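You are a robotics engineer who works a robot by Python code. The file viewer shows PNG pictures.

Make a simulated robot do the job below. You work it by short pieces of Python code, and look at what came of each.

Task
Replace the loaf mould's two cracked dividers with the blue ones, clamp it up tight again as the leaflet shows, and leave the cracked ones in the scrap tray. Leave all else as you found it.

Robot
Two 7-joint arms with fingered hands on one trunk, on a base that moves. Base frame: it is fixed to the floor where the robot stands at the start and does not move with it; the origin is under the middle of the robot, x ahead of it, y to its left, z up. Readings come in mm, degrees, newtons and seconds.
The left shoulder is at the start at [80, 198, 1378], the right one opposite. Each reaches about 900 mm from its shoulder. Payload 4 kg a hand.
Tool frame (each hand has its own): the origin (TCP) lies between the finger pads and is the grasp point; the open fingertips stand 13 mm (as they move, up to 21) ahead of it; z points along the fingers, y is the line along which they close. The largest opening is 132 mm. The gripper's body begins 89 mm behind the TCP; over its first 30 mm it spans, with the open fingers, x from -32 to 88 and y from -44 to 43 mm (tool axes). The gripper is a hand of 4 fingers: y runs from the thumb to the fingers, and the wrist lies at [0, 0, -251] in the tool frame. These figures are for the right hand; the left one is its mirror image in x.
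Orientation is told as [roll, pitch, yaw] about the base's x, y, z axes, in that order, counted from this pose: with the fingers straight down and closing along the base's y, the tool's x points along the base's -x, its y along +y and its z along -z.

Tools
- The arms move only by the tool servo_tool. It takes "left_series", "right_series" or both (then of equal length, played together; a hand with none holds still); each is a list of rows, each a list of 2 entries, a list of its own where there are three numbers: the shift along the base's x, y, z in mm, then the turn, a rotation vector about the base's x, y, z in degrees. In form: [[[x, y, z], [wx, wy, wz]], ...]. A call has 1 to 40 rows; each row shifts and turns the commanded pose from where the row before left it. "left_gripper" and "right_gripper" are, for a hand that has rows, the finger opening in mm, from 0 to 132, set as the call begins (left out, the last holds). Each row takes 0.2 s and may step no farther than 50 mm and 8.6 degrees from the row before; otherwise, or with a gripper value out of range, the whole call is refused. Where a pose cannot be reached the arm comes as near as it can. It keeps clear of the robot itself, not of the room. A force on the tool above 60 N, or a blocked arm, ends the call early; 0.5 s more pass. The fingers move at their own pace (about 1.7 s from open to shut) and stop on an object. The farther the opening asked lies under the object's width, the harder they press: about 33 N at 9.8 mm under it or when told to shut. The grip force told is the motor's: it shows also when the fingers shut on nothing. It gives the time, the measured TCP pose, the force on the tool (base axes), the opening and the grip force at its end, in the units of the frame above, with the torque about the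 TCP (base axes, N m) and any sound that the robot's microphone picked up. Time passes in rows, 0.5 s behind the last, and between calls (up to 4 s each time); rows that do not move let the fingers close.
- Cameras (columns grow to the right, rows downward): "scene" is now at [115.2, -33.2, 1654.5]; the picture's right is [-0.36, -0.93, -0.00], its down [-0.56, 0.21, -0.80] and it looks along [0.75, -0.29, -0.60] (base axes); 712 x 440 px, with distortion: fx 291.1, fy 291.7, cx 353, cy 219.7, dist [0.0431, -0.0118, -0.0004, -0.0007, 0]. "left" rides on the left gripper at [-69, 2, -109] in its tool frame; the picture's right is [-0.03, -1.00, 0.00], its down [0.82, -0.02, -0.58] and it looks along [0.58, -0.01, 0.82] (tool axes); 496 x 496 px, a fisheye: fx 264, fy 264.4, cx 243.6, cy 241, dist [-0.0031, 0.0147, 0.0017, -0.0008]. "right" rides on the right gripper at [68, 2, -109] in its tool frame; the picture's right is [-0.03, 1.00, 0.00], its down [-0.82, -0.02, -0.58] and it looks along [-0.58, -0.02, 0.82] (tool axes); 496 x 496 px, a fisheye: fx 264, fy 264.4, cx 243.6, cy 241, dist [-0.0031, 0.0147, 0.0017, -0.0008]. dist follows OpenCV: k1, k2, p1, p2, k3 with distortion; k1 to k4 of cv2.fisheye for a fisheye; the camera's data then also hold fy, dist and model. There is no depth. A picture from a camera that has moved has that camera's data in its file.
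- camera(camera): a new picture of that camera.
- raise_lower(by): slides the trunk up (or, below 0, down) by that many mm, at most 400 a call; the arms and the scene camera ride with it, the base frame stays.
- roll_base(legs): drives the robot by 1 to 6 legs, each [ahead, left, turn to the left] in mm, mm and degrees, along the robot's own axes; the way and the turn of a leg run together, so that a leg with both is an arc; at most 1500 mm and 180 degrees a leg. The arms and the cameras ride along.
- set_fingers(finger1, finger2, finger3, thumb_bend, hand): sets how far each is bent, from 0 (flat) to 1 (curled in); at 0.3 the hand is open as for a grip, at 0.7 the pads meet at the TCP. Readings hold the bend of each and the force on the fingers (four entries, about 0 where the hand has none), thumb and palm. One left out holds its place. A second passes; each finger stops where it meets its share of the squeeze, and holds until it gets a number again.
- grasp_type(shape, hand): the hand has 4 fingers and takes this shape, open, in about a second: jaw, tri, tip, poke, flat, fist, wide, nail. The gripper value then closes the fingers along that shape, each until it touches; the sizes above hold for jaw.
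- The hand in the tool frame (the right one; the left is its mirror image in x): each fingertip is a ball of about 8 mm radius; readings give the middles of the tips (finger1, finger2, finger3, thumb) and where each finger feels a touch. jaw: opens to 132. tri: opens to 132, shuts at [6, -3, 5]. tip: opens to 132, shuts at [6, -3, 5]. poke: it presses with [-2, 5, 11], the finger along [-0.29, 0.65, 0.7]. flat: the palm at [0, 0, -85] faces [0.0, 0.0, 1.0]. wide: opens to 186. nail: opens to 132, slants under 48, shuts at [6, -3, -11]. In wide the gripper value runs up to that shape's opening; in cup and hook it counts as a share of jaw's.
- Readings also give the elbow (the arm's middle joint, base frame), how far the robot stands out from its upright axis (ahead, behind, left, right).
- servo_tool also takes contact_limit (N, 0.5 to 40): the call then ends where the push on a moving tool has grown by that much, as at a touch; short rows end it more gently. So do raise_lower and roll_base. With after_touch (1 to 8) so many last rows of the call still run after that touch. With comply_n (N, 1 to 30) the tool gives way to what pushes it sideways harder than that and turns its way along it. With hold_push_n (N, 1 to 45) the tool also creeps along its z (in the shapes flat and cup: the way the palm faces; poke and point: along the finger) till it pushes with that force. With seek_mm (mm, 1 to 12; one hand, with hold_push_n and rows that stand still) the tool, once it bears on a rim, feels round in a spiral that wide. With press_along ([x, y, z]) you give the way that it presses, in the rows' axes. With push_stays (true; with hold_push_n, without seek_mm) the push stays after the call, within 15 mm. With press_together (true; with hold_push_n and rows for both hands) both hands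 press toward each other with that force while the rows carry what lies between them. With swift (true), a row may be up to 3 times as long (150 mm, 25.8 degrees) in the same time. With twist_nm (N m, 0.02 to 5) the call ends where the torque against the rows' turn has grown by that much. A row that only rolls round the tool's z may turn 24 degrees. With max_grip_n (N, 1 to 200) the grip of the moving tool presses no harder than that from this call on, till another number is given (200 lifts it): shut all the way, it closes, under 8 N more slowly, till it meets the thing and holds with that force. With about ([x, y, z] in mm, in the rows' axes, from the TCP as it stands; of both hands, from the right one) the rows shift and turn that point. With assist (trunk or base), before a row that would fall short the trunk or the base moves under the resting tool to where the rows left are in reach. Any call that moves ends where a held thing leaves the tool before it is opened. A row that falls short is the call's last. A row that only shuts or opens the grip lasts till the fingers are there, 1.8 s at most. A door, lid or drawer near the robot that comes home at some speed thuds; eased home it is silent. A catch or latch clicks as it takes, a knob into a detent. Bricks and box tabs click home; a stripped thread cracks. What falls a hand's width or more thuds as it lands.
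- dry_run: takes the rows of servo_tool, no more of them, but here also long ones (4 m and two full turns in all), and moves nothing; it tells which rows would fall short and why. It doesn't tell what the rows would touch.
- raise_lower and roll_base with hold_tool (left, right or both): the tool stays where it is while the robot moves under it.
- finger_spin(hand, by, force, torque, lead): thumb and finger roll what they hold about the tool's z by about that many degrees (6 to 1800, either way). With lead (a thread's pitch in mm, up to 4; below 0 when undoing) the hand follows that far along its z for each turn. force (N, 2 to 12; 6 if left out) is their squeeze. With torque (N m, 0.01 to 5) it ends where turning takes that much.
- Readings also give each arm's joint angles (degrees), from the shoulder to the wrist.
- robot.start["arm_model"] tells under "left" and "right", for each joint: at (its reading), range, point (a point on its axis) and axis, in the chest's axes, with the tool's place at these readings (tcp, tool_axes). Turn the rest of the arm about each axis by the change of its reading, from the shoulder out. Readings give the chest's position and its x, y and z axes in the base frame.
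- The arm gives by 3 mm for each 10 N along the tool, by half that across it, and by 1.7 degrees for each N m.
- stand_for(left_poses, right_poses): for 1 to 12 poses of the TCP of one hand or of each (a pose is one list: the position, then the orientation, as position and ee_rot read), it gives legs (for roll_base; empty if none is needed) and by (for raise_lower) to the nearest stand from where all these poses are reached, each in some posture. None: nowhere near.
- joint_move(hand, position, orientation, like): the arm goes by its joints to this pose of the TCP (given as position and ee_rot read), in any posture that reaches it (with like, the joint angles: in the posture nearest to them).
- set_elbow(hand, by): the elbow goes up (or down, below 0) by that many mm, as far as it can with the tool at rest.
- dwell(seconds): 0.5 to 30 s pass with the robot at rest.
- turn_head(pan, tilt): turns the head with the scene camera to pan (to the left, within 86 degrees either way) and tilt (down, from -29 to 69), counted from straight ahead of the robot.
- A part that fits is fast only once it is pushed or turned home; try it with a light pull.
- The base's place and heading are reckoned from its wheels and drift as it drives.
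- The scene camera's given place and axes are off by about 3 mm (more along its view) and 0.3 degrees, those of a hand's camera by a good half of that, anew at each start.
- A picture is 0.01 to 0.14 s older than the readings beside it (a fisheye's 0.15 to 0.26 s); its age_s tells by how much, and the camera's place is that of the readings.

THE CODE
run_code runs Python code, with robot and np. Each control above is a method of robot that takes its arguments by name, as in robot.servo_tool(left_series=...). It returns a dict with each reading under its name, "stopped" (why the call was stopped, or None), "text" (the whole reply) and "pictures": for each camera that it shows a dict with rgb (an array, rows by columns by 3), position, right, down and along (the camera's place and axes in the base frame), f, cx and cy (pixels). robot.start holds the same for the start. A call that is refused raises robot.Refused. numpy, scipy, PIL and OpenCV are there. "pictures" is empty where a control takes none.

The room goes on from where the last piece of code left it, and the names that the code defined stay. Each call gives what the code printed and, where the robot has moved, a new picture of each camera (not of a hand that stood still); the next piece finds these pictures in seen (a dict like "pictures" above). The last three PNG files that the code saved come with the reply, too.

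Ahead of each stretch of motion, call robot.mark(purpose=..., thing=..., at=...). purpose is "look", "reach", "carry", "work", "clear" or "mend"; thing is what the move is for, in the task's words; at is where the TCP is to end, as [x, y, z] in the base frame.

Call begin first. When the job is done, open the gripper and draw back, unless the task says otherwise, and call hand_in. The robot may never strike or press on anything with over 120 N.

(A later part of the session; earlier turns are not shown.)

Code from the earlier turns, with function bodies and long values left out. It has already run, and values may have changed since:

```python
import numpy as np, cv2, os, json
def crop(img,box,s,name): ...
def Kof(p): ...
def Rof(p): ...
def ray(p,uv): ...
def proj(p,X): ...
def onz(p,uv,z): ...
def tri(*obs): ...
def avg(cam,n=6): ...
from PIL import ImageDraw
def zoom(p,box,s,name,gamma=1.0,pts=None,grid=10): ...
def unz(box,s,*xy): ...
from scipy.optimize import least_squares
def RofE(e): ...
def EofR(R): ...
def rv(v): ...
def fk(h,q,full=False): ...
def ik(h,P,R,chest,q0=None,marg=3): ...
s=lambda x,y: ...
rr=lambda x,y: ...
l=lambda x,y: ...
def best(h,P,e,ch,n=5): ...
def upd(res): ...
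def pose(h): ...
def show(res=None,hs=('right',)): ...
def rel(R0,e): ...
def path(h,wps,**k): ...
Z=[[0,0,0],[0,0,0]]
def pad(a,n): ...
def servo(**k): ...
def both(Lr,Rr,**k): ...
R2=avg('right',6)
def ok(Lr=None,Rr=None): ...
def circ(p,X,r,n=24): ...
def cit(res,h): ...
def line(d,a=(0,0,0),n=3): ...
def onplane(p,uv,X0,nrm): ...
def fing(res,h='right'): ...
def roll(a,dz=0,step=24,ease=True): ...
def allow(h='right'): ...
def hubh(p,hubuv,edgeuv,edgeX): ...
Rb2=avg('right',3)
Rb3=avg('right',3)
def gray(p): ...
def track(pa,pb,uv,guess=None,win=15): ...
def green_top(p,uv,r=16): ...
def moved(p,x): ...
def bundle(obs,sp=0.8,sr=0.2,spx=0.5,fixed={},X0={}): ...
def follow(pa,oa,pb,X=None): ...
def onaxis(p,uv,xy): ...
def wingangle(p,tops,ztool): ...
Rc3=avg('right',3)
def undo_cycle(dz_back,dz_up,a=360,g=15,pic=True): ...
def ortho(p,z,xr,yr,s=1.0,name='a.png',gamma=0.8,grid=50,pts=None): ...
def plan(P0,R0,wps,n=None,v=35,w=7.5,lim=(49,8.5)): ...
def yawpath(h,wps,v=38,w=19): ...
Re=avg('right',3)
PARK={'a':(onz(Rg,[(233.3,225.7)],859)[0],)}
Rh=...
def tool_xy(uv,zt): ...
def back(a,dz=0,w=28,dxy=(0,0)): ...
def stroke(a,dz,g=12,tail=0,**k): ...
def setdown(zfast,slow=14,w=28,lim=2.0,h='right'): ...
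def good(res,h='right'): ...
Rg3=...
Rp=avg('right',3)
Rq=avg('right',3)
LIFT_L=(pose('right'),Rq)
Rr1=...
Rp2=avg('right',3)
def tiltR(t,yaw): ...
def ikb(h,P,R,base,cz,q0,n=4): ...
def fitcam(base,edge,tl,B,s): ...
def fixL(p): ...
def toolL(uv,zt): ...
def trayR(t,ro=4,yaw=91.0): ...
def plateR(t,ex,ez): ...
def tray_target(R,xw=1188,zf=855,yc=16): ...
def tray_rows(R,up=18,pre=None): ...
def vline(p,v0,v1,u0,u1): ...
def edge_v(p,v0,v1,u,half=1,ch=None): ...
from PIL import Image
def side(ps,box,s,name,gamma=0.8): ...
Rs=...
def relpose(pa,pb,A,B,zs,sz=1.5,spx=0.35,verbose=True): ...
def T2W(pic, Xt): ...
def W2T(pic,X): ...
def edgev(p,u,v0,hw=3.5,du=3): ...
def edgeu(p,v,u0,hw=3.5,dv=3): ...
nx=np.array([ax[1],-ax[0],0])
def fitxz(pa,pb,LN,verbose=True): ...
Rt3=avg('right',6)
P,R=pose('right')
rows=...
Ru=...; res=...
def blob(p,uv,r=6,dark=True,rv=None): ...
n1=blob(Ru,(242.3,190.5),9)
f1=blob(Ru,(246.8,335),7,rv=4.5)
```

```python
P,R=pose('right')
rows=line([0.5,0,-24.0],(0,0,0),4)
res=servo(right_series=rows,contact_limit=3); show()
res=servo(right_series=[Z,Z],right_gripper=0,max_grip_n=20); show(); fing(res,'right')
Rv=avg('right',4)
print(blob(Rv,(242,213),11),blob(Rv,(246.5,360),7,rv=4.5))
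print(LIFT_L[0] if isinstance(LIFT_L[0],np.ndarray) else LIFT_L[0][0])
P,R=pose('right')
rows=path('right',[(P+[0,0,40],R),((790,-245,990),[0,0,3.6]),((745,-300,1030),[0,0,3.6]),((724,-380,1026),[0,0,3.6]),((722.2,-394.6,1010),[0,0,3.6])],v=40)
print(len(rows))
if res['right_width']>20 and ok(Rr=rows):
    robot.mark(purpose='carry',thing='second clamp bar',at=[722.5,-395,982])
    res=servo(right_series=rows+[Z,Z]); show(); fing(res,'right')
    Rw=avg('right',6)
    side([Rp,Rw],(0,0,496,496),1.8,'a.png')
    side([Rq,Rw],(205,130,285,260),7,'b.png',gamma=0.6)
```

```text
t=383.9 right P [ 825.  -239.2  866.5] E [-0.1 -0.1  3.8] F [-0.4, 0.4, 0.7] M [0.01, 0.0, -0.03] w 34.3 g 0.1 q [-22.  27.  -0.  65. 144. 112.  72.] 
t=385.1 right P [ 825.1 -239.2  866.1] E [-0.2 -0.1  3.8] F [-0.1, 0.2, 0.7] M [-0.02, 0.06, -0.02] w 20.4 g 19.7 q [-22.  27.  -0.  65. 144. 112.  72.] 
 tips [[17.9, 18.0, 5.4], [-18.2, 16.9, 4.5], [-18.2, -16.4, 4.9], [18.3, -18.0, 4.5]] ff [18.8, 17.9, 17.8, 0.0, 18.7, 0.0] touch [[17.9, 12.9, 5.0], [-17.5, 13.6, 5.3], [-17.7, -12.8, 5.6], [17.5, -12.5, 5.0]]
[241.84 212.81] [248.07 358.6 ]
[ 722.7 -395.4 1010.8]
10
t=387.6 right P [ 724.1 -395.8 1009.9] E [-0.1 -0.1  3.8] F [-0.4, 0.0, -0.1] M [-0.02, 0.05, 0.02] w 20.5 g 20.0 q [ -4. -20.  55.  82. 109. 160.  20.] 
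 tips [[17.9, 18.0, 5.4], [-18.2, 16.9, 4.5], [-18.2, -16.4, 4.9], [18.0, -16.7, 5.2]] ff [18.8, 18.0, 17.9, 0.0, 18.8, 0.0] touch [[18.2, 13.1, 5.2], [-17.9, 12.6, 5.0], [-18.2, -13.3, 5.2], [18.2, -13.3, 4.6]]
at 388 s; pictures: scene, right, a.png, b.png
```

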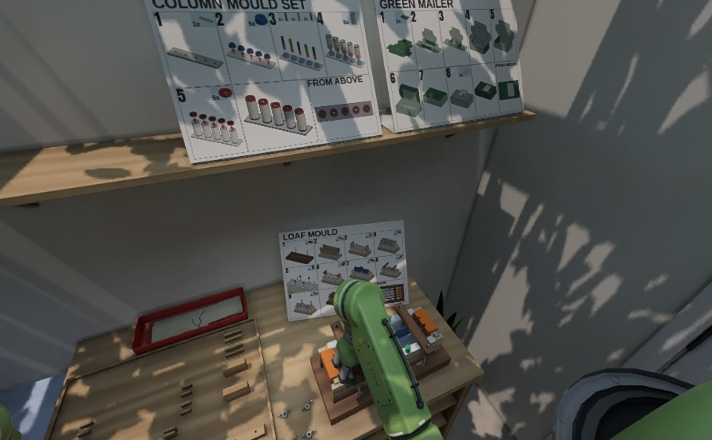

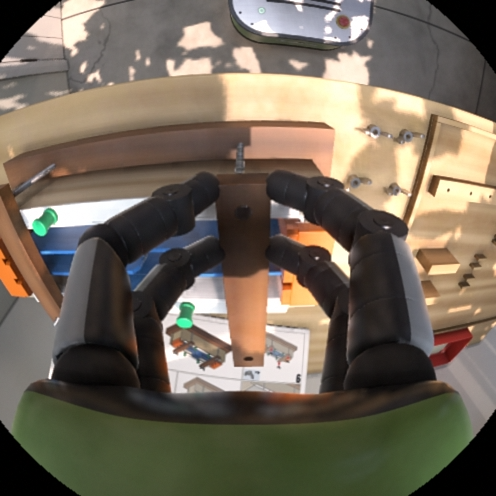

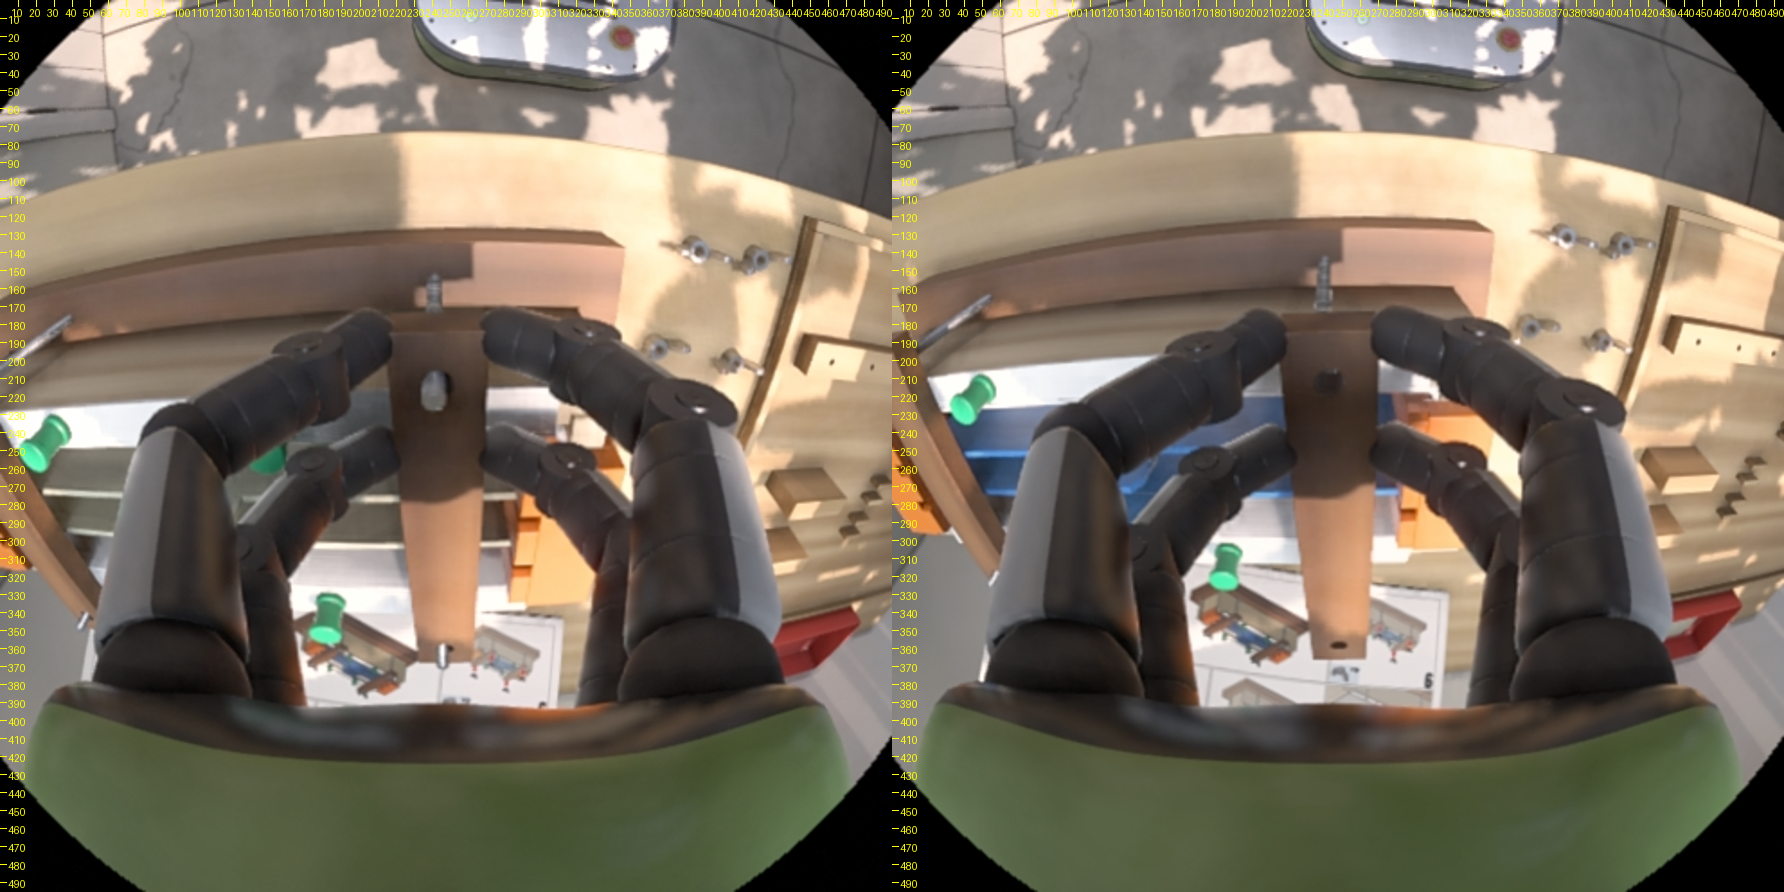

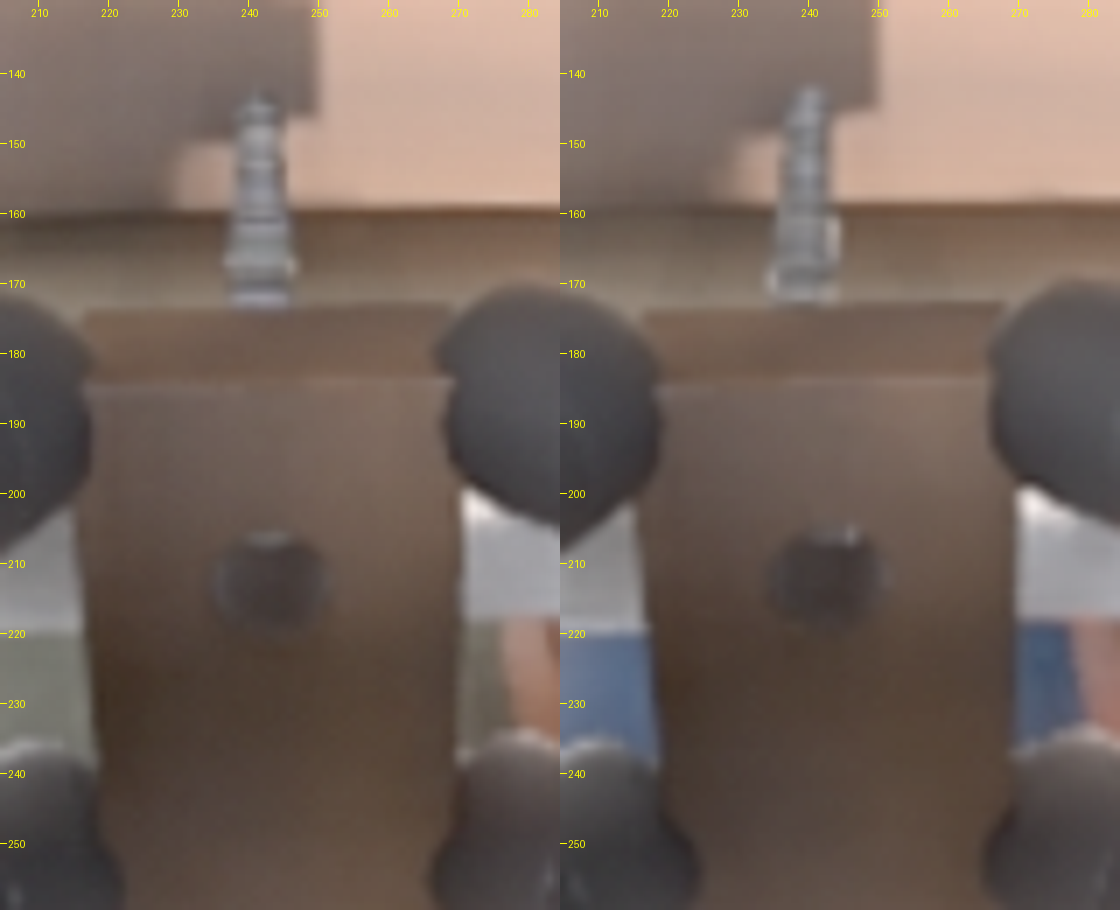

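```python
side([Rp,Rw],(160,280,320,385),5.5,'a.png',gamma=0.7)
side([Rp,Rw],(220,135,265,235),10,'b.png',gamma=0.6)
def greenc(p,uv,r=14):
    g=p['rgb'].astype(float); u,v=int(uv[0]),int(uv[1]); w=g[max(v-r,0):v+r+1,max(u-r,0):u+r+1]
    m=w[...,1]-(w[...,0]+w[...,2])/2; m=np.clip((m-15)/25,0,1); V,U=np.mgrid[max(v-r,0):v+r+1,max(u-r,0):u+r+1]
    return np.array([(U*m).sum()/m.sum(),(V*m).sum()/m.sum()])
for p,a,b in ((Rp,(181,343),(25,245)),(Rq,(185,316),(45,221)),(Rw,(185,315),(45,221))):
    print(greenc(p,a,18),greenc(p,b,20))
def studu(p,v0,v1,u0=241):
    out=[]
    for v in range(v0,v1,4):
        a=edgeu(p,v,u0-4,2.5,2)[0]; b=edgeu(p,v,u0+4,2.5,2)[0]; out.append((round((a+b)/2,1),v))
    return out
print(studu(Rp,155,171)); print(studu(Rq,147,171)); print(studu(Rw,147,171,239.5))
```

```text
[182.16 344.34] [ 24.32 246.83]
[187.39 316.08] [ 46.27 224.1 ]
[185.39 315.7 ] [ 44.25 222.23]
[(np.float64(241.3), 155), (np.float64(241.3), 159), (np.float64(241.2), 163), (np.float64(241.2), 167)]
[(np.float64(242.5), 147), (np.float64(242.7), 151), (np.float64(241.8), 155), (np.float64(240.6), 159), (np.float64(241.7), 163), (np.float64(241.9), 167)]
[(np.float64(241.1), 147), (np.float64(239.7), 151), (np.float64(239.6), 155), (np.float64(239.0), 159), (np.float64(240.0), 163), (np.float64(239.4), 167)]
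at 388 s; pictures: a.png, b.png
```

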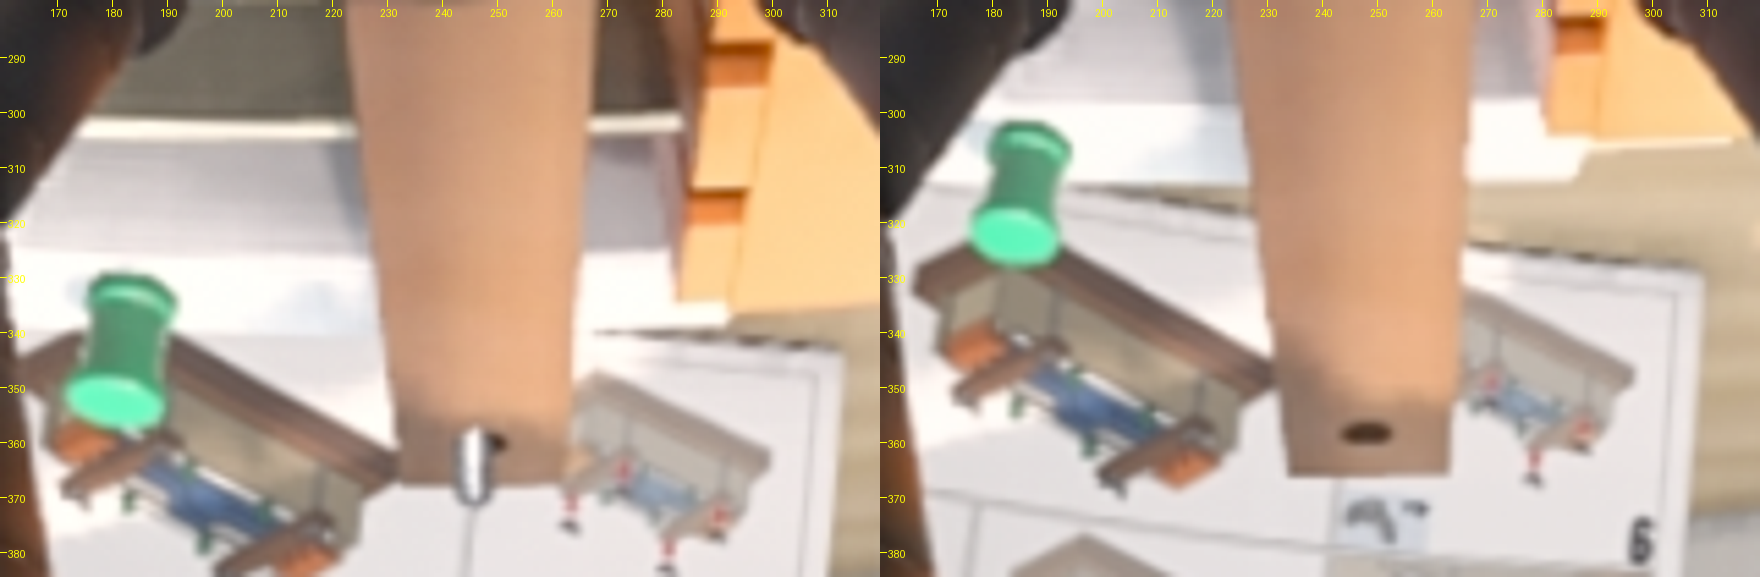

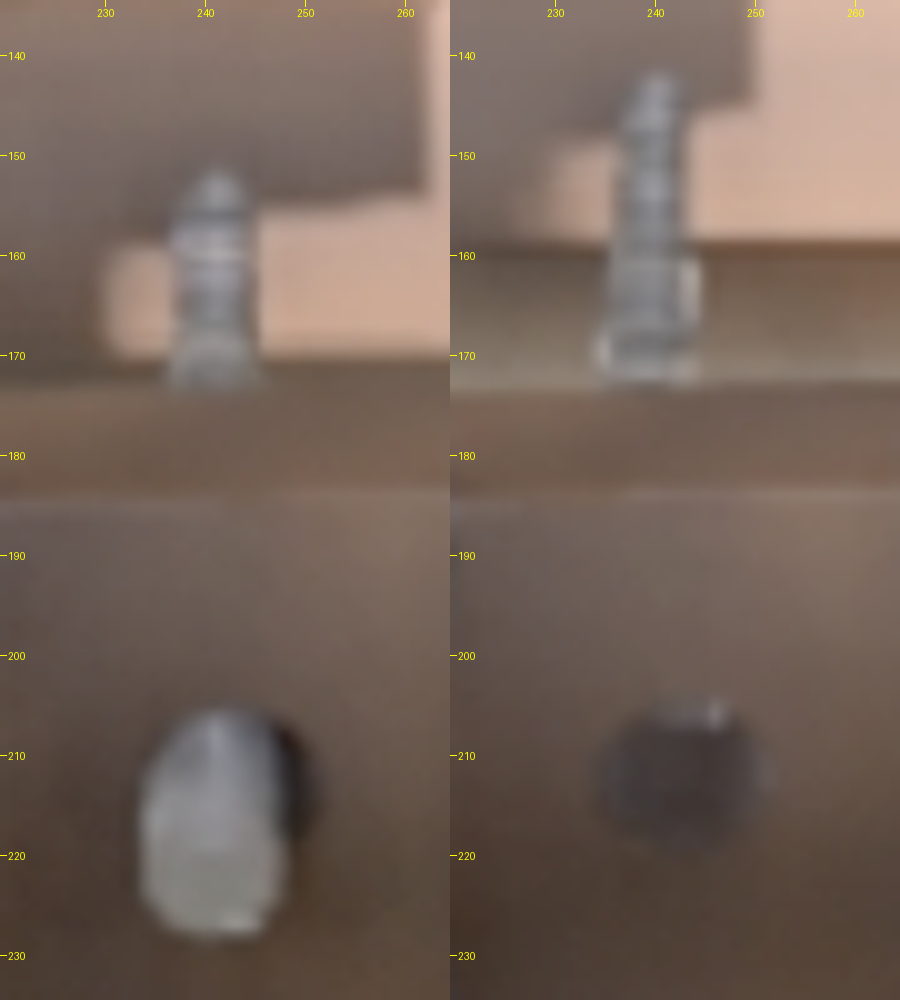

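```python
def fitall(pa,pb,LN,PT,VL,verbose=True):
    """LN: lines along the mould; PT: (uva,uvb,z); VL: vertical lines (xy world in pa, list of (u,v) in pb)"""
    E=[]
    for n,z,a,b in LN:
        ea=[(u,edgev(pa,u,v,2.5)[0]) for u,v in a]; eb=[(u,edgev(pb,u,v,2.5)[0]) for u,v in b]
        Xa=onz(pa,ea,z); E.append((n,z,np.median(Xa@nx),eb))
        if verbose: print(n,(Xa@nx).round(1),(onz(pb,eb,z)@nx).round(1))
    XP=[onz(pa,[a],z)[0] for a,b,z in PT]
    def f(x):
        q=moved(pb,x); out=[]
        for n,z,xa,eb in E:
            X=onz(q,eb,z); dist=np.linalg.norm(X-q['position'],axis=1); h=q['position'][2]-z
            out+=list((X@nx-xa)*264*h/dist**2/0.5)
        for X,(a,b,z) in zip(XP,PT): out+=list((proj(q,X)[0]-np.array(b))/0.35)
        for (X0,X1),uvs in VL:
            pp=proj(q,[X0+(X1-X0)*t for t in np.linspace(0,1,30)])
            for u,v in uvs: out.append((np.interp(v,pp[:,1],pp[:,0])-u)/0.4)
        return np.r_[out,x[:3]/3,x[3:]/0.5]
    s=least_squares(f,np.zeros(6),loss='soft_l1',f_scale=1.5); x=s.x
    if verbose: print('corr',x,'res',(f(x)*0.4).round(1))
    return moved(pb,x)
LN=[('basebot',849.5,[(150,129),(200,126.5),(240,126),(300,127)],[(150,123),(200,120.5),(240,120),(300,121.5)]),
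    ('wallbot',872,[(232,170),(250,170),(260,170)],[(230,159.5),(250,158.7),(270,158.5)]),
    ('wallout',968,[(213,216.5),(275,215),(290,215)],[(60,206),(100,200),(120,198.5)]),
    ('wallin',968,[(275,240),(60,241)],[(212,220),(273,218)]),
    ('farin',968,[(170,325.3),(205,326),(225,326),(272,325)],[(200,298.3),(218,298.3),(273,297.5)]),
    ('farout',968,[(195,340),(215,340),(275,339)],[(172,313),(215,313),(275,312.5)])]
PT=[((182.16,344.34),(185.39,315.7),977),((24.32,246.83),(44.25,222.23),977)]
tF=onz(Rp,[(240.7,222.7)],990)[0]; tB=onz(Rp,[(245.6,370)],990)[0]; bF=onz(Rp,[(241.3,153)],872)[0]
print(tF,tB,bF,np.linalg.norm(tF-tB))
q=fitall(Rp,Rw,LN,PT,[((bF,tF),[(240.2,145),(239.7,151),(239.6,155),(239.4,167)])])
print(W2T(q,[tF,tB]))
for zt in (1.5,2,2.5,3): print(zt,tool_xy((242.6,212.2),zt),tool_xy((248,358.6),zt))
```

```text
[ 716.32 -395.33  990.  ] [ 854.56 -387.08  990.  ] [ 718.16 -395.31  872.  ] 138.48506651136447
basebot [673.1 673.1 673.2 673.3] [672.9 672.2 672.4 672.4]
wallbot [707.9 708.3 708.3] [706.4 706.7 706.8]
wallout [700.3 700.1 699.9] [700.4 700.2 699.9]
wallin [714.7 714. ] [719.3 718.4]
farin [796.6 796.2 796.8 796.9] [796.3 796.7 796.4]
farout [819.  817.2 816.5] [817.6 816.5 816.7]
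corr [-1.66  1.26 -1.35 -0.04 -0.57  0.1 ] res [ 0.6  0.1  0.1  0.  -0.9 -0.7 -0.7  0.1 -0.  -0.3  4.7  3.8 -0.   0.2 -0.1  0.6  0.   0.  -0.5  0.1 -0.1  1.9  0.2  0.4  0.3 -0.2 -0.2  0.2 -0.2 -0.  -0.5
  0.1]
[[   6.7    -2.5    20.63]
 [-131.77   -3.69   21.9 ]]
1.5 [7.33 0.22 1.5 ] [-128.94    0.78    1.5 ]
2 [7.06 0.21 2.  ] [-129.83    0.77    2.  ]
2.5 [6.78 0.2  2.5 ] [-130.73    0.76    2.5 ]
3 [6.5  0.19 3.  ] [-131.62    0.76    3.  ]
at 388 s; pictures: none, as the robot has not moved
```

```python
rows=line([0.5,-2.5,-3.5],(0,0,-0.75),2)+[Z,Z]
res=servo(right_series=rows,contact_limit=2); show()
Rx=avg('right',6)
side([Rw,Rx],(160,280,320,385),5.5,'a.png',gamma=0.7)
side([Rw,Rx],(220,135,265,235),10,'b.png',gamma=0.6)
g1,g2=greenc(Rx,(188,319),18),greenc(Rx,(45,226),20); su=studu(Rx,147,171,242); print(g1,g2,su)
dv=g1[1]-315.7
LN=[('basebot',849.5,[(150,129),(200,126.5),(240,126),(300,127)],[(150,123.7),(200,121.2),(240,120.7),(300,122.2)]),
    ('wallout',968,[(213,216.5),(275,215),(290,215)],[(60,206+dv*.6),(100,200+dv*.6),(120,198.5+dv*.6)]),
    ('farin',968,[(170,325.3),(205,326),(225,326),(272,325)],[(200,298.3+dv),(218,298.3+dv),(273,297.5+dv)]),
    ('farout',968,[(215,340),(275,339),(280,339)],[(215,313+dv),(275,312.5+dv)])]
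PT=[((182.16,344.34),g1,977),((24.32,246.83),g2,977)]
q=fitall(Rp,Rx,LN,PT,[((bF,tF),su)])
print(W2T(q,[tF,tB]))
```

```text
t=388.8 right P [ 722.8 -396.7 1007.5] E [-0.1  0.1  2.9] F [-0.1, 0.4, 0.1] M [0.01, 0.03, 0.03] w 20.5 g 20.4 q [ -4. -20.  54.  83. 110. 160.  21.] 
[189.9  319.91] [ 45.96 226.57] [(np.float64(245.2), 147), (np.float64(241.9), 151), (np.float64(243.6), 155), (np.float64(242.6), 159), (np.float64(242.9), 163), (np.float64(243.8), 167)]
basebot [673.1 673.1 673.2 673.3] [662.1 671.4 671.5 671.3]
wallout [700.3 700.1 699.9] [698.6 698.3 698.5]
farin [796.6 796.2 796.8 796.9] [793.4 794.2 794.2]
farout [817.2 816.5 816.9] [814.1 814.7]
corr [ 0.94  1.35  0.57 -0.31 -0.18 -0.04] res [-6.3  0.1  0.2 -0.   0.4  0.2  0.3 -0.3  0.2 -0.   0.1  0.3 -0.7 -0.2 -0.   1.3 -1.3  1.8  0.   0.9  0.5 -0.5  0.1  0.2  0.1 -0.2 -0.1 -0. ]
[[   7.19    0.03   17.33]
 [-131.3     1.03   17.41]]
at 389 s; pictures: scene, right, a.png, b.png
```

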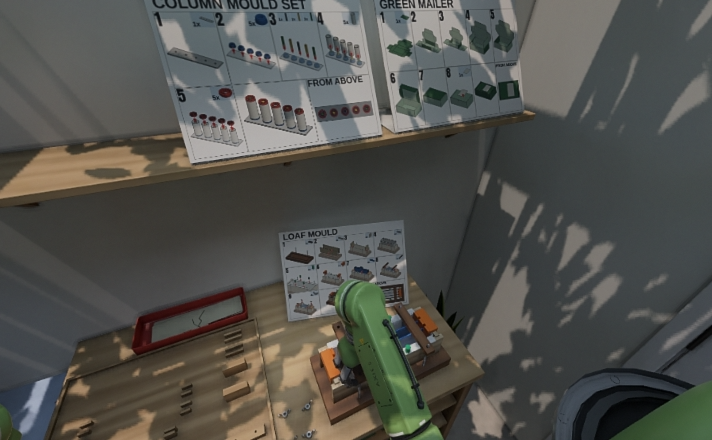

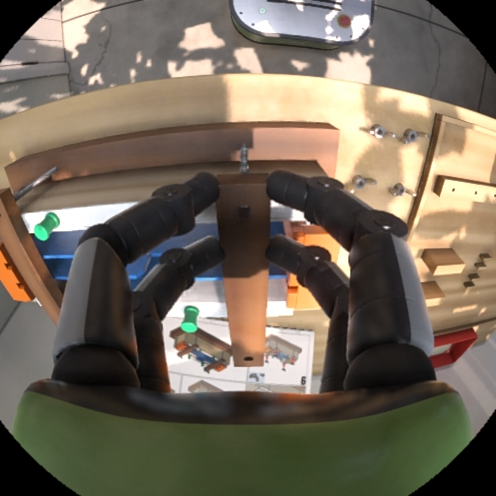

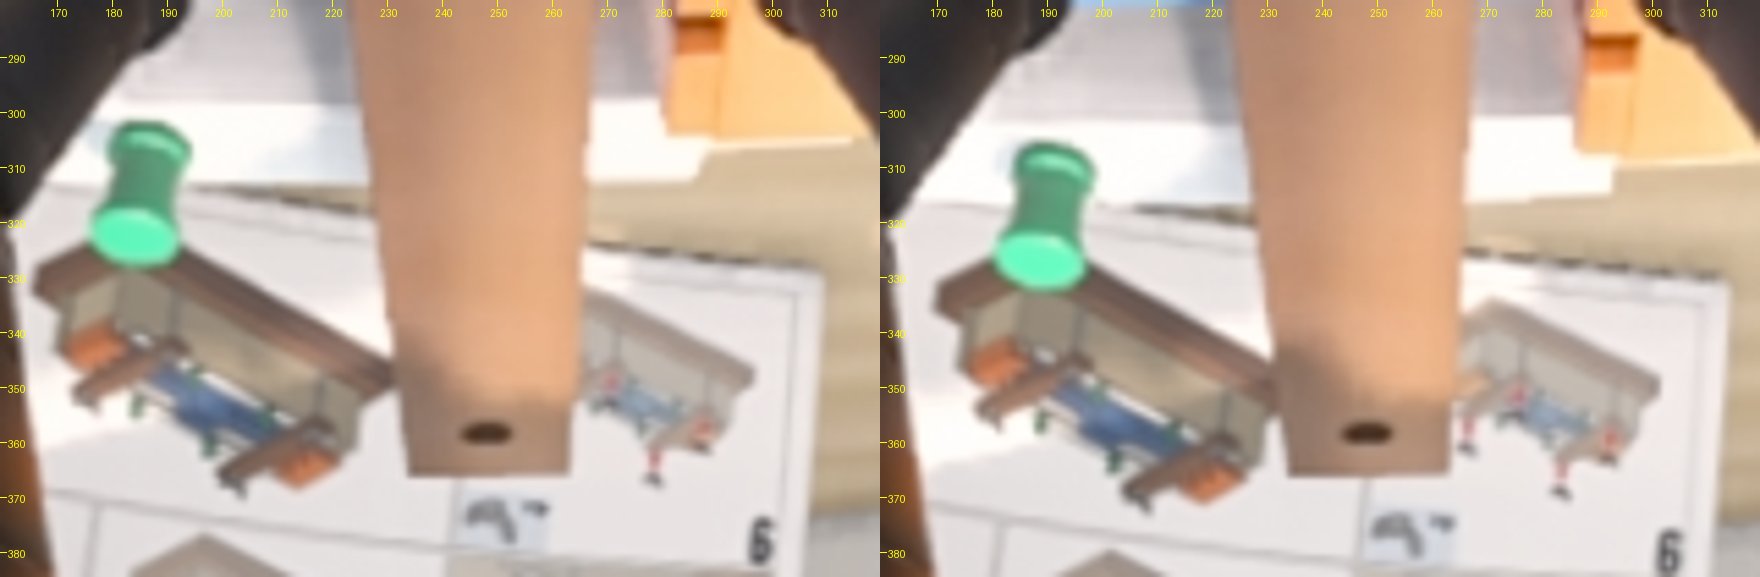

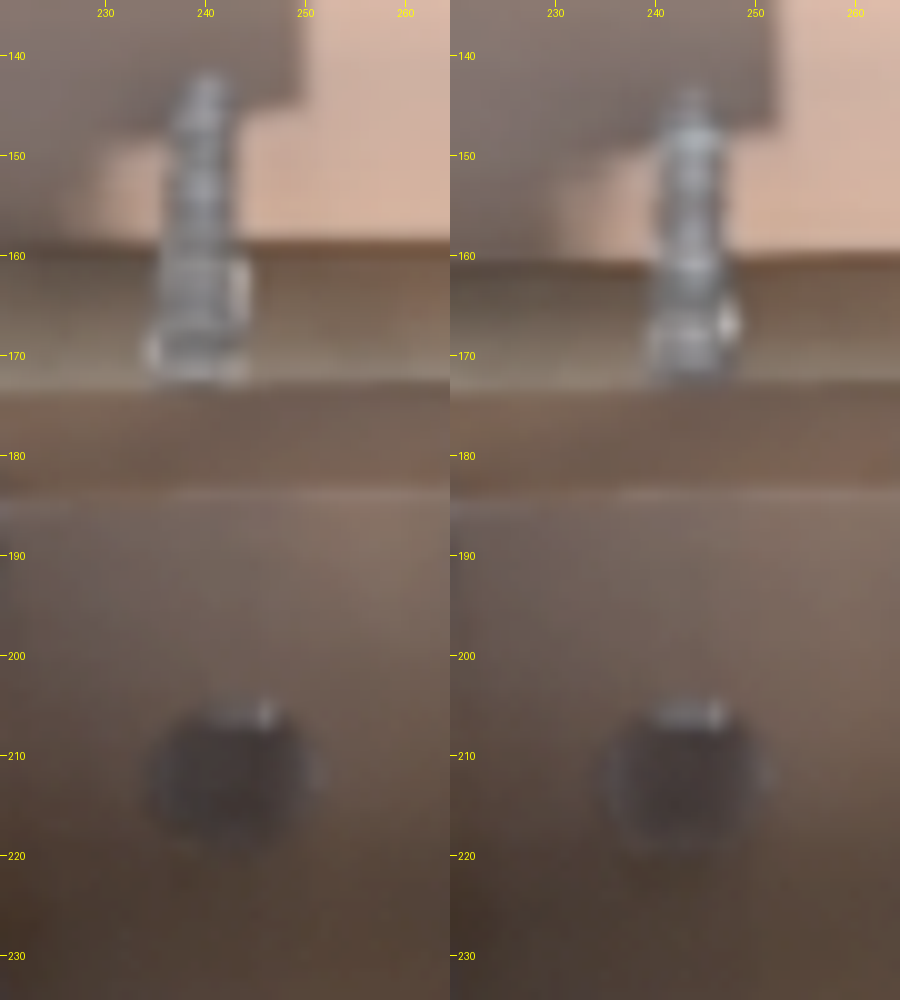

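```python
rows=[[[0,0,-1.5],[0,0,0]]]*4+[[[0,0,-3],[0,0,0]]]*5+[[[0,0,-1.5],[0,0,0]]]*6
res=servo(right_series=rows,contact_limit=2.5); show(); fing(res,'right')
Ry=avg('right',6)
side([Rp,Ry],(160,280,320,385),5.5,'a.png',gamma=0.7)
side([Rp,Ry],(220,135,265,235),10,'b.png',gamma=0.6)
```

```text
t=392.1 right P [ 724.  -396.8  982.8] E [-0.1  0.1  3.1] F [-0.1, 0.2, -0.2] M [0.0, -0.02, 0.07] w 20.4 g 20.1 q [ -4. -16.  45.  86. 115. 154.  26.] STOP:stopped in row 14 (right hand): the force on the tool changed by as much as was asked; the commanded pose now lies on the row's line, as far along as the tool got
 tips [[17.9, 18.0, 5.4], [-18.2, 16.9, 4.5], [-18.2, -16.4, 4.9], [17.7, -18.0, 5.1]] ff [19.1, 19.2, 18.5, 0.0, 19.5, 0.0] touch [[18.6, 13.4, 5.7], [-18.3, 13.1, 5.0], [-18.0, -12.7, 5.0], [17.7, -13.9, 5.2]]
at 392 s; pictures: scene, right, a.png, b.png
```

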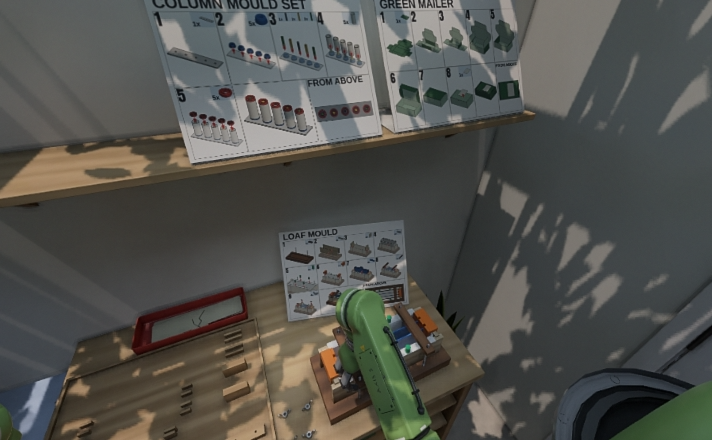

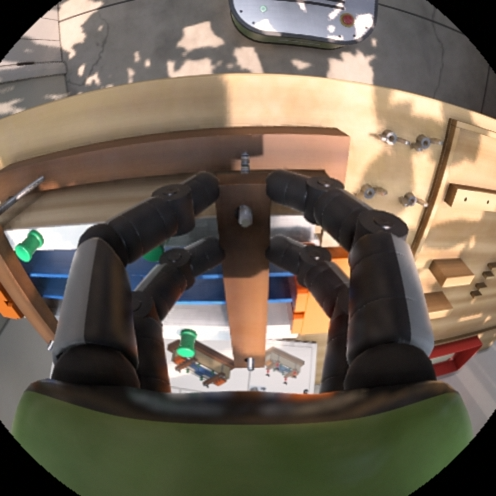

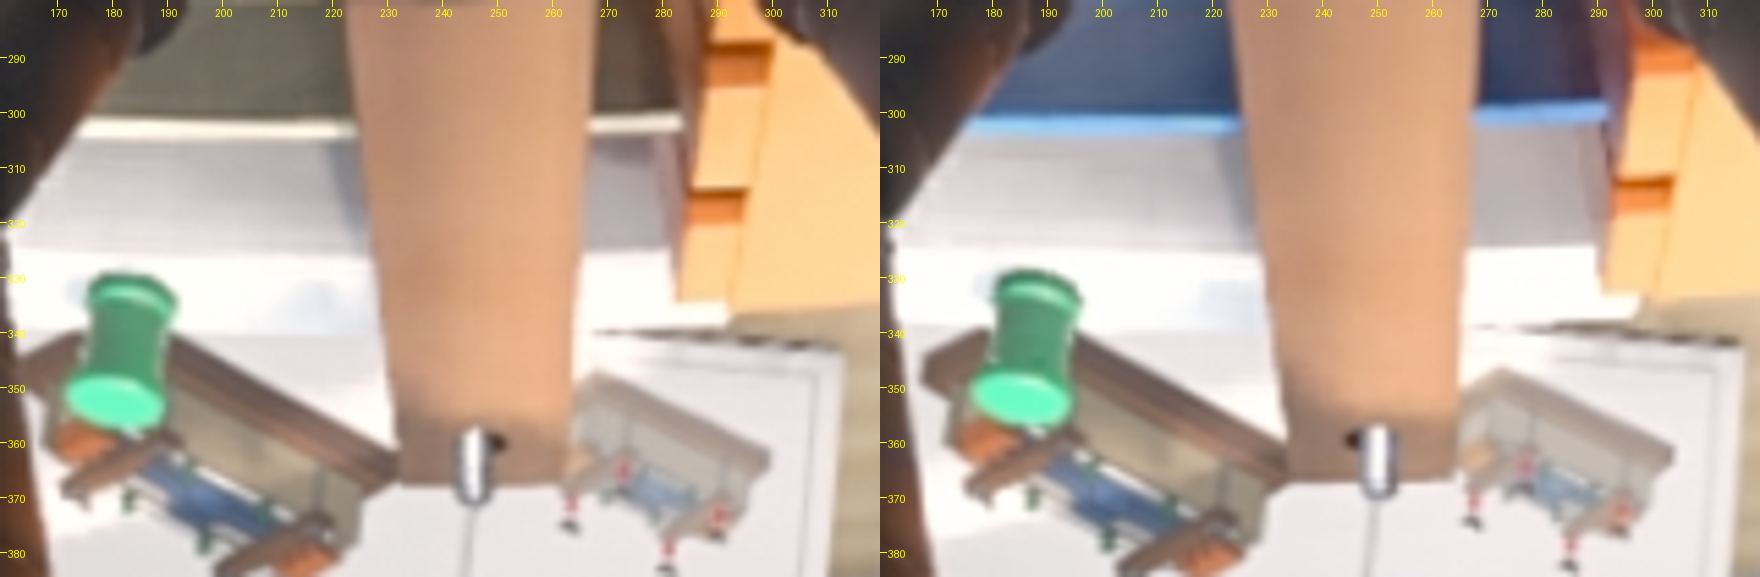

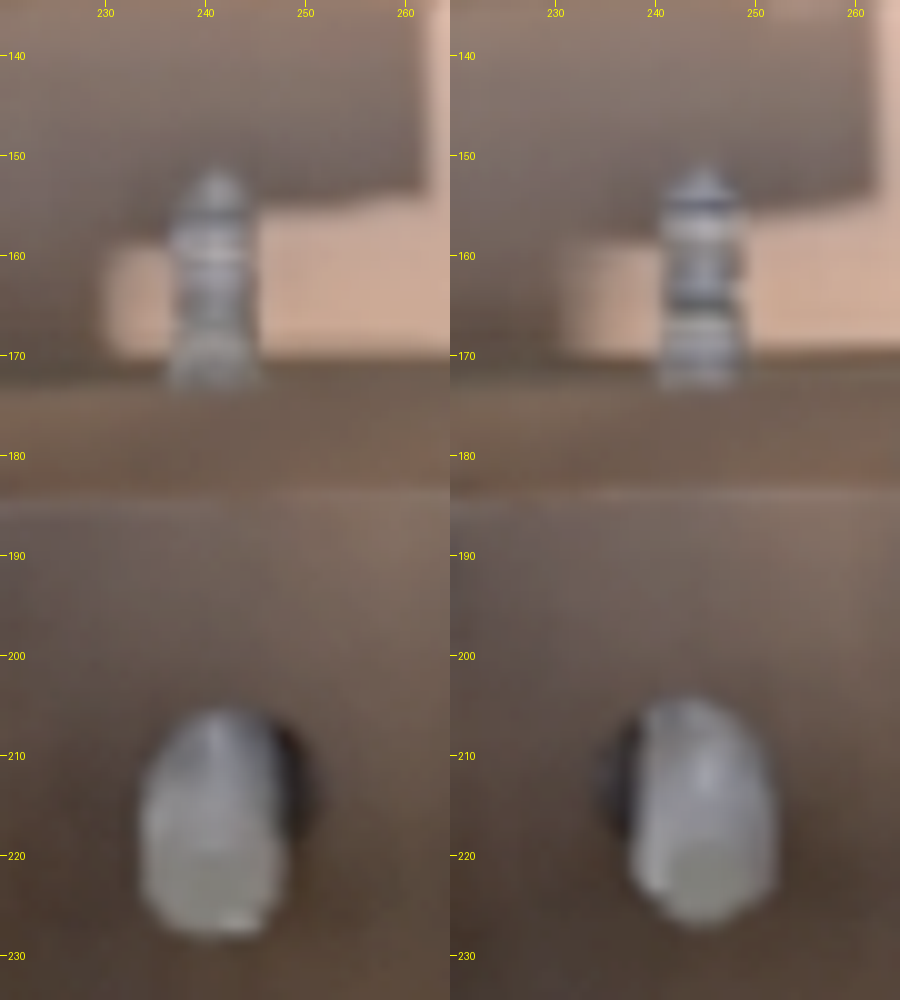

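```python
pics={k:v for k,v in list(globals().items()) if isinstance(v,dict) and 'rgb' in v and 'position' in v and v['rgb'] is not None and getattr(v['rgb'],'shape',(0,))[0]==496}
print(len(pics))
names=[k for k in pics if not k.startswith('L')]
W=8; H=(len(names)+W-1)//W; im=Image.new('RGB',(W*240,H*240)); d=ImageDraw.Draw(im)
for i,k in enumerate(names):
    im.paste(Image.fromarray(pics[k]['rgb']).resize((240,240)),((i%W)*240,(i//W)*240)); d.text(((i%W)*240+3,(i//W)*240+3),k,fill=(255,255,0))
im.save('a.png')
```

```text
86
at 392 s; pictures: a.png
```

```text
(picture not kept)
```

```python
def tiles(items,name,s=8,gamma=0.7):
    ims=[]
    for i,(p,box) in enumerate(items):
        zoom(p,box,s,f'/tmp/_s{i}.bmp',gamma=gamma); ims.append(Image.open(f'/tmp/_s{i}.bmp').copy())
    W=sum(i.width for i in ims); im=Image.new('RGB',(W,max(i.height for i in ims))); x=0
    for i in ims: im.paste(i,(x,0)); x+=i.width
    im.save(name)
tiles([(Rv,(125,40,225,110)),(Rv,(275,60,375,110))],'a.png',9)
tiles([(R2,(245,280,315,340)),(Rg3,(345,90,410,160)),(Rh,(40,170,100,225))],'b.png',9)
tiles([(Rb2,(215,170,275,270)),(Rb3,(215,170,275,270)),(Rc3,(215,170,275,270)),(Re,(215,170,275,270))],'c.png',8,0.55)
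for k in ('Rb','Rb2','Rb3','Rc3','Rc4','Re','Rl','Rm'): print(k,T2W(pics[k],[0,0,0]))
```

```text
Rb [[ 725.84 -595.48 1000.46]]
Rb2 [[ 728.62 -594.4  1003.91]]
Rb3 [[ 728.07 -594.55 1000.98]]
Rc3 [[ 730.13 -596.62 1002.74]]
Rc4 [[ 728.2  -594.31 1004.63]]
Re [[ 729.32 -594.16 1020.78]]
Rl [[ 716.16 -395.74 1001.1 ]]
Rm [[ 715.01 -394.76 1018.1 ]]
at 392 s; pictures: a.png, b.png, c.png
```

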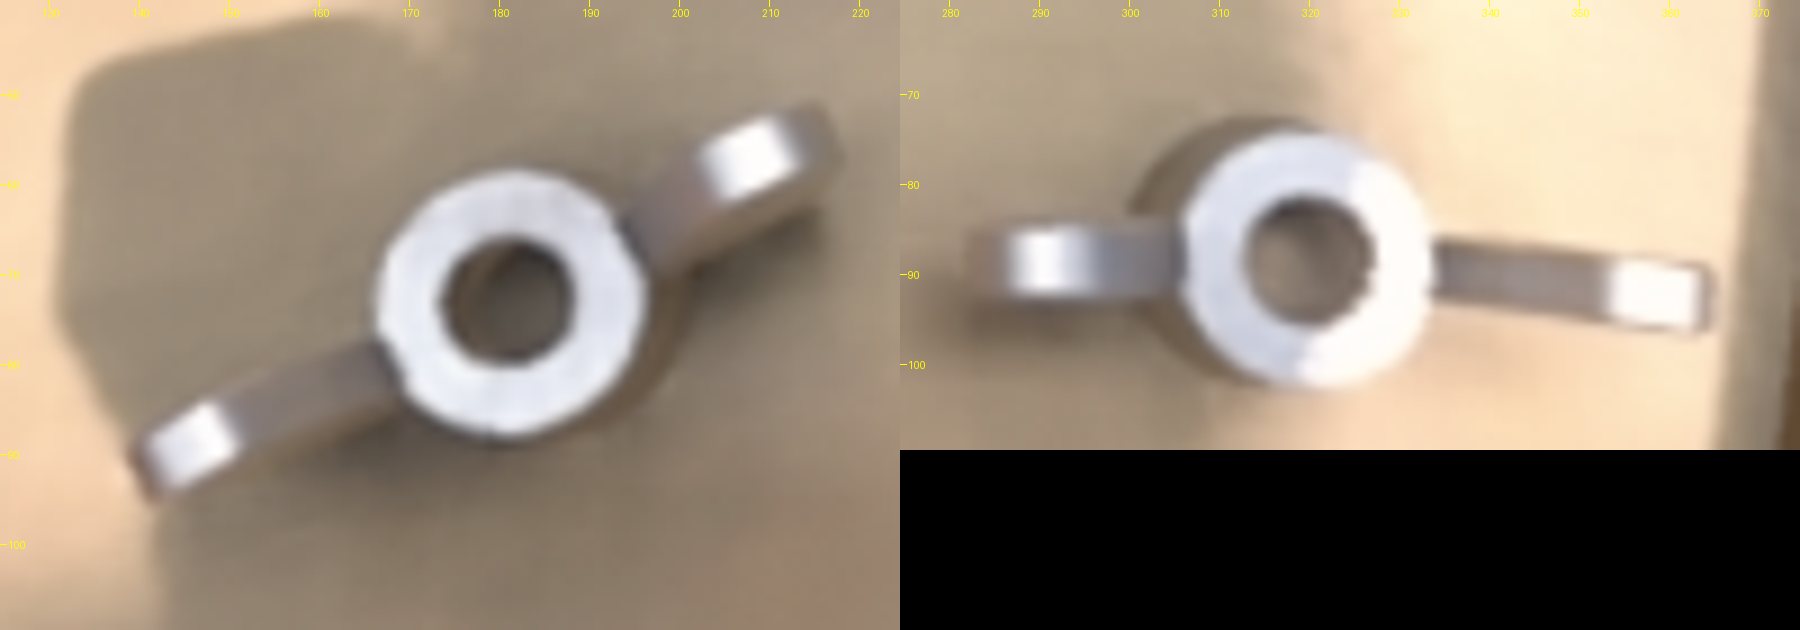

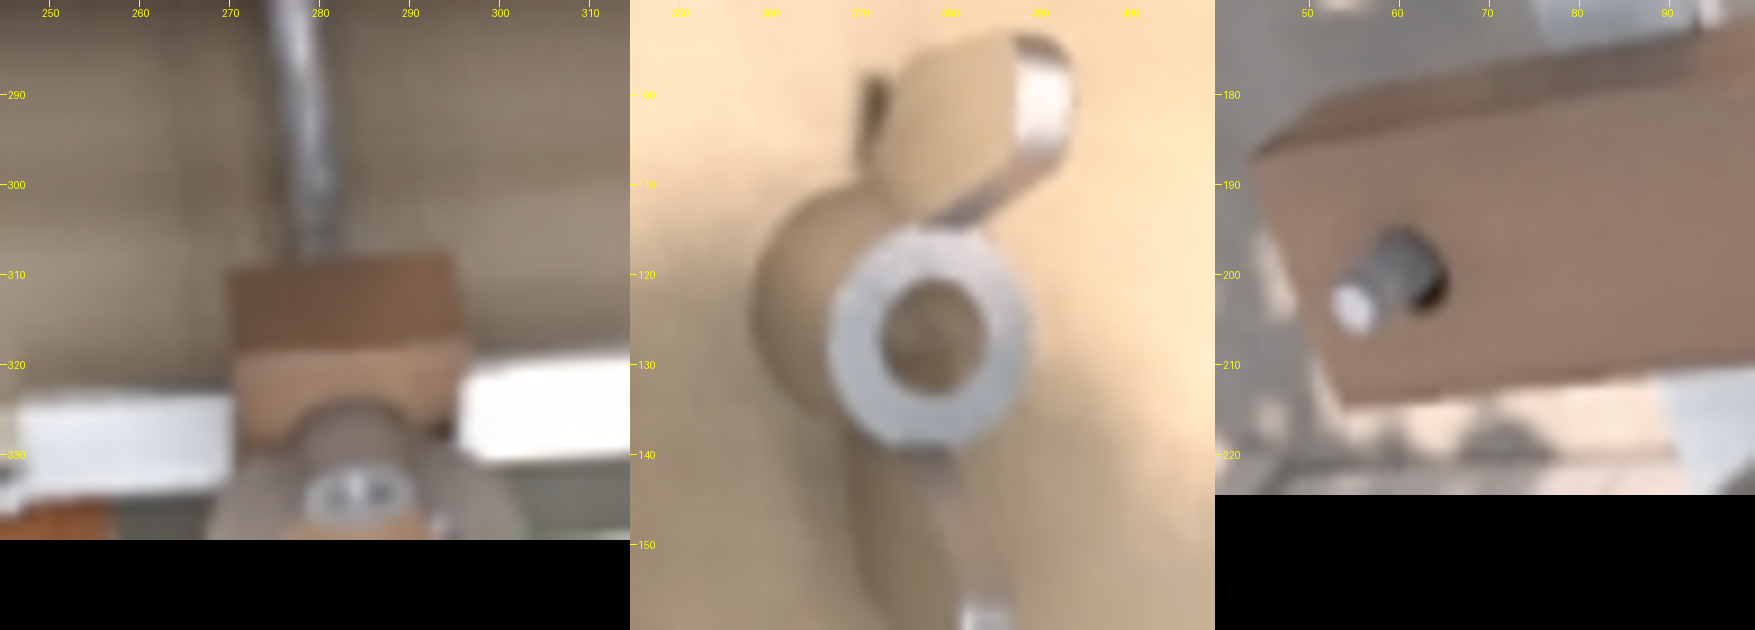

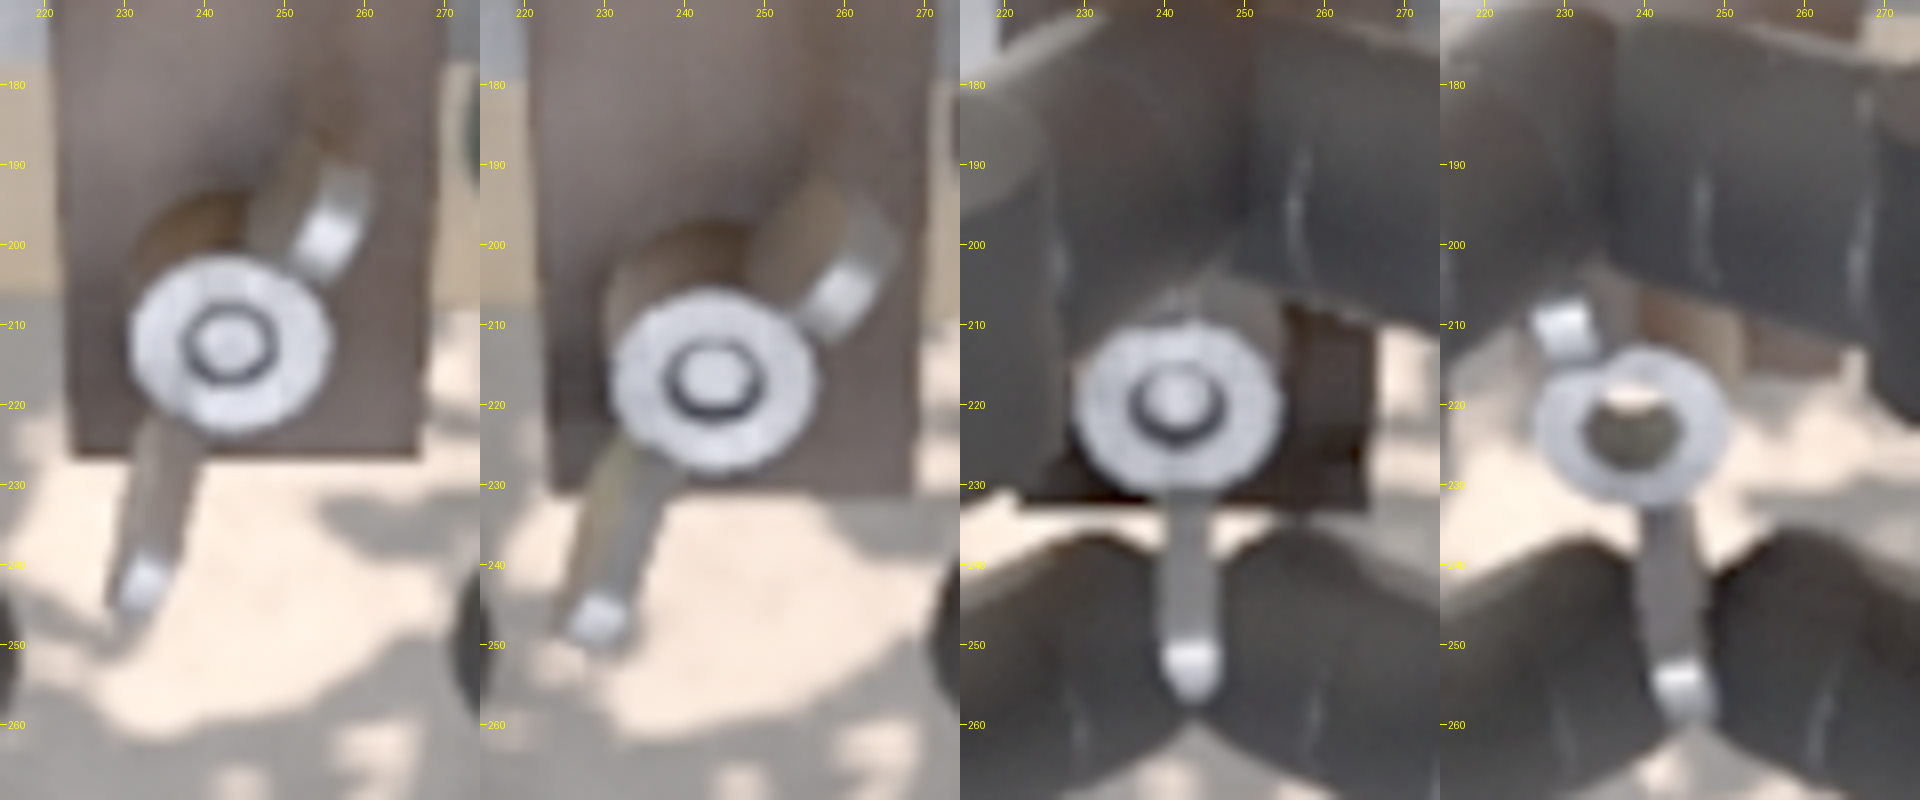

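```python
hub=onz(Rg3,[(378,127)],858.8)[0]; t1=onz(Rg3,[(390,100.5)],868.3)[0]; t2=onz(Rg3,[(384,159)],868.3)[0]
print(hub,t1,t2,np.linalg.norm(t1-t2))
# choose heights so that the two tips straddle the hub
for zt in (865,866,867,868,869,870):
    a,b=onz(Rg3,[(390,100.5),(384,159)],zt); print(zt,(a+b)/2-hub)
e=(t1-t2); e[2]=0; e/=np.linalg.norm(e); n=np.array([e[1],-e[0],0]); 
if n@(np.array(Rg3['position'])-hub)<0: n=-n
rr,zz=np.meshgrid(np.arange(-22,22,0.04),np.arange(24,-3,-0.04))
X=hub[None,None,:]*[1,1,0]+rr[...,None]*e+n*1.6+(849.5+zz)[...,None]*np.array([0,0,1.])
uv=proj(Rg3,X.reshape(-1,3)).reshape(rr.shape+(2,)).astype(np.float32)
im=Image.fromarray(cv2.remap(Rg3['rgb'],uv[...,0],uv[...,1],cv2.INTER_CUBIC)); d=ImageDraw.Draw(im)
for r in range(-20,21,5): d.line([(r+22)/0.04,0,(r+22)/0.04,im.height],fill=(0,0,255)); d.text(((r+22)/0.04+2,2),str(r),fill=(0,0,0))
for z in range(0,21,5): d.line([0,(24-z)/0.04,im.width,(24-z)/0.04],fill=(0,0,255)); d.text((2,(24-z)/0.04+2),str(z),fill=(0,0,0))
im.save('a.png')
```

```text
[ 760.6  -207.56  858.8 ] [ 759.35 -193.12  868.3 ] [ 762.18 -221.08  868.3 ] 28.095743725110513
865 [2.09 0.02 6.2 ]
866 [1.5  0.15 7.2 ]
867 [0.92 0.29 8.2 ]
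868 [0.34 0.42 9.2 ]
869 [-0.25  0.56 10.2 ]
870 [-0.83  0.69 11.2 ]
at 392 s; pictures: a.png
```

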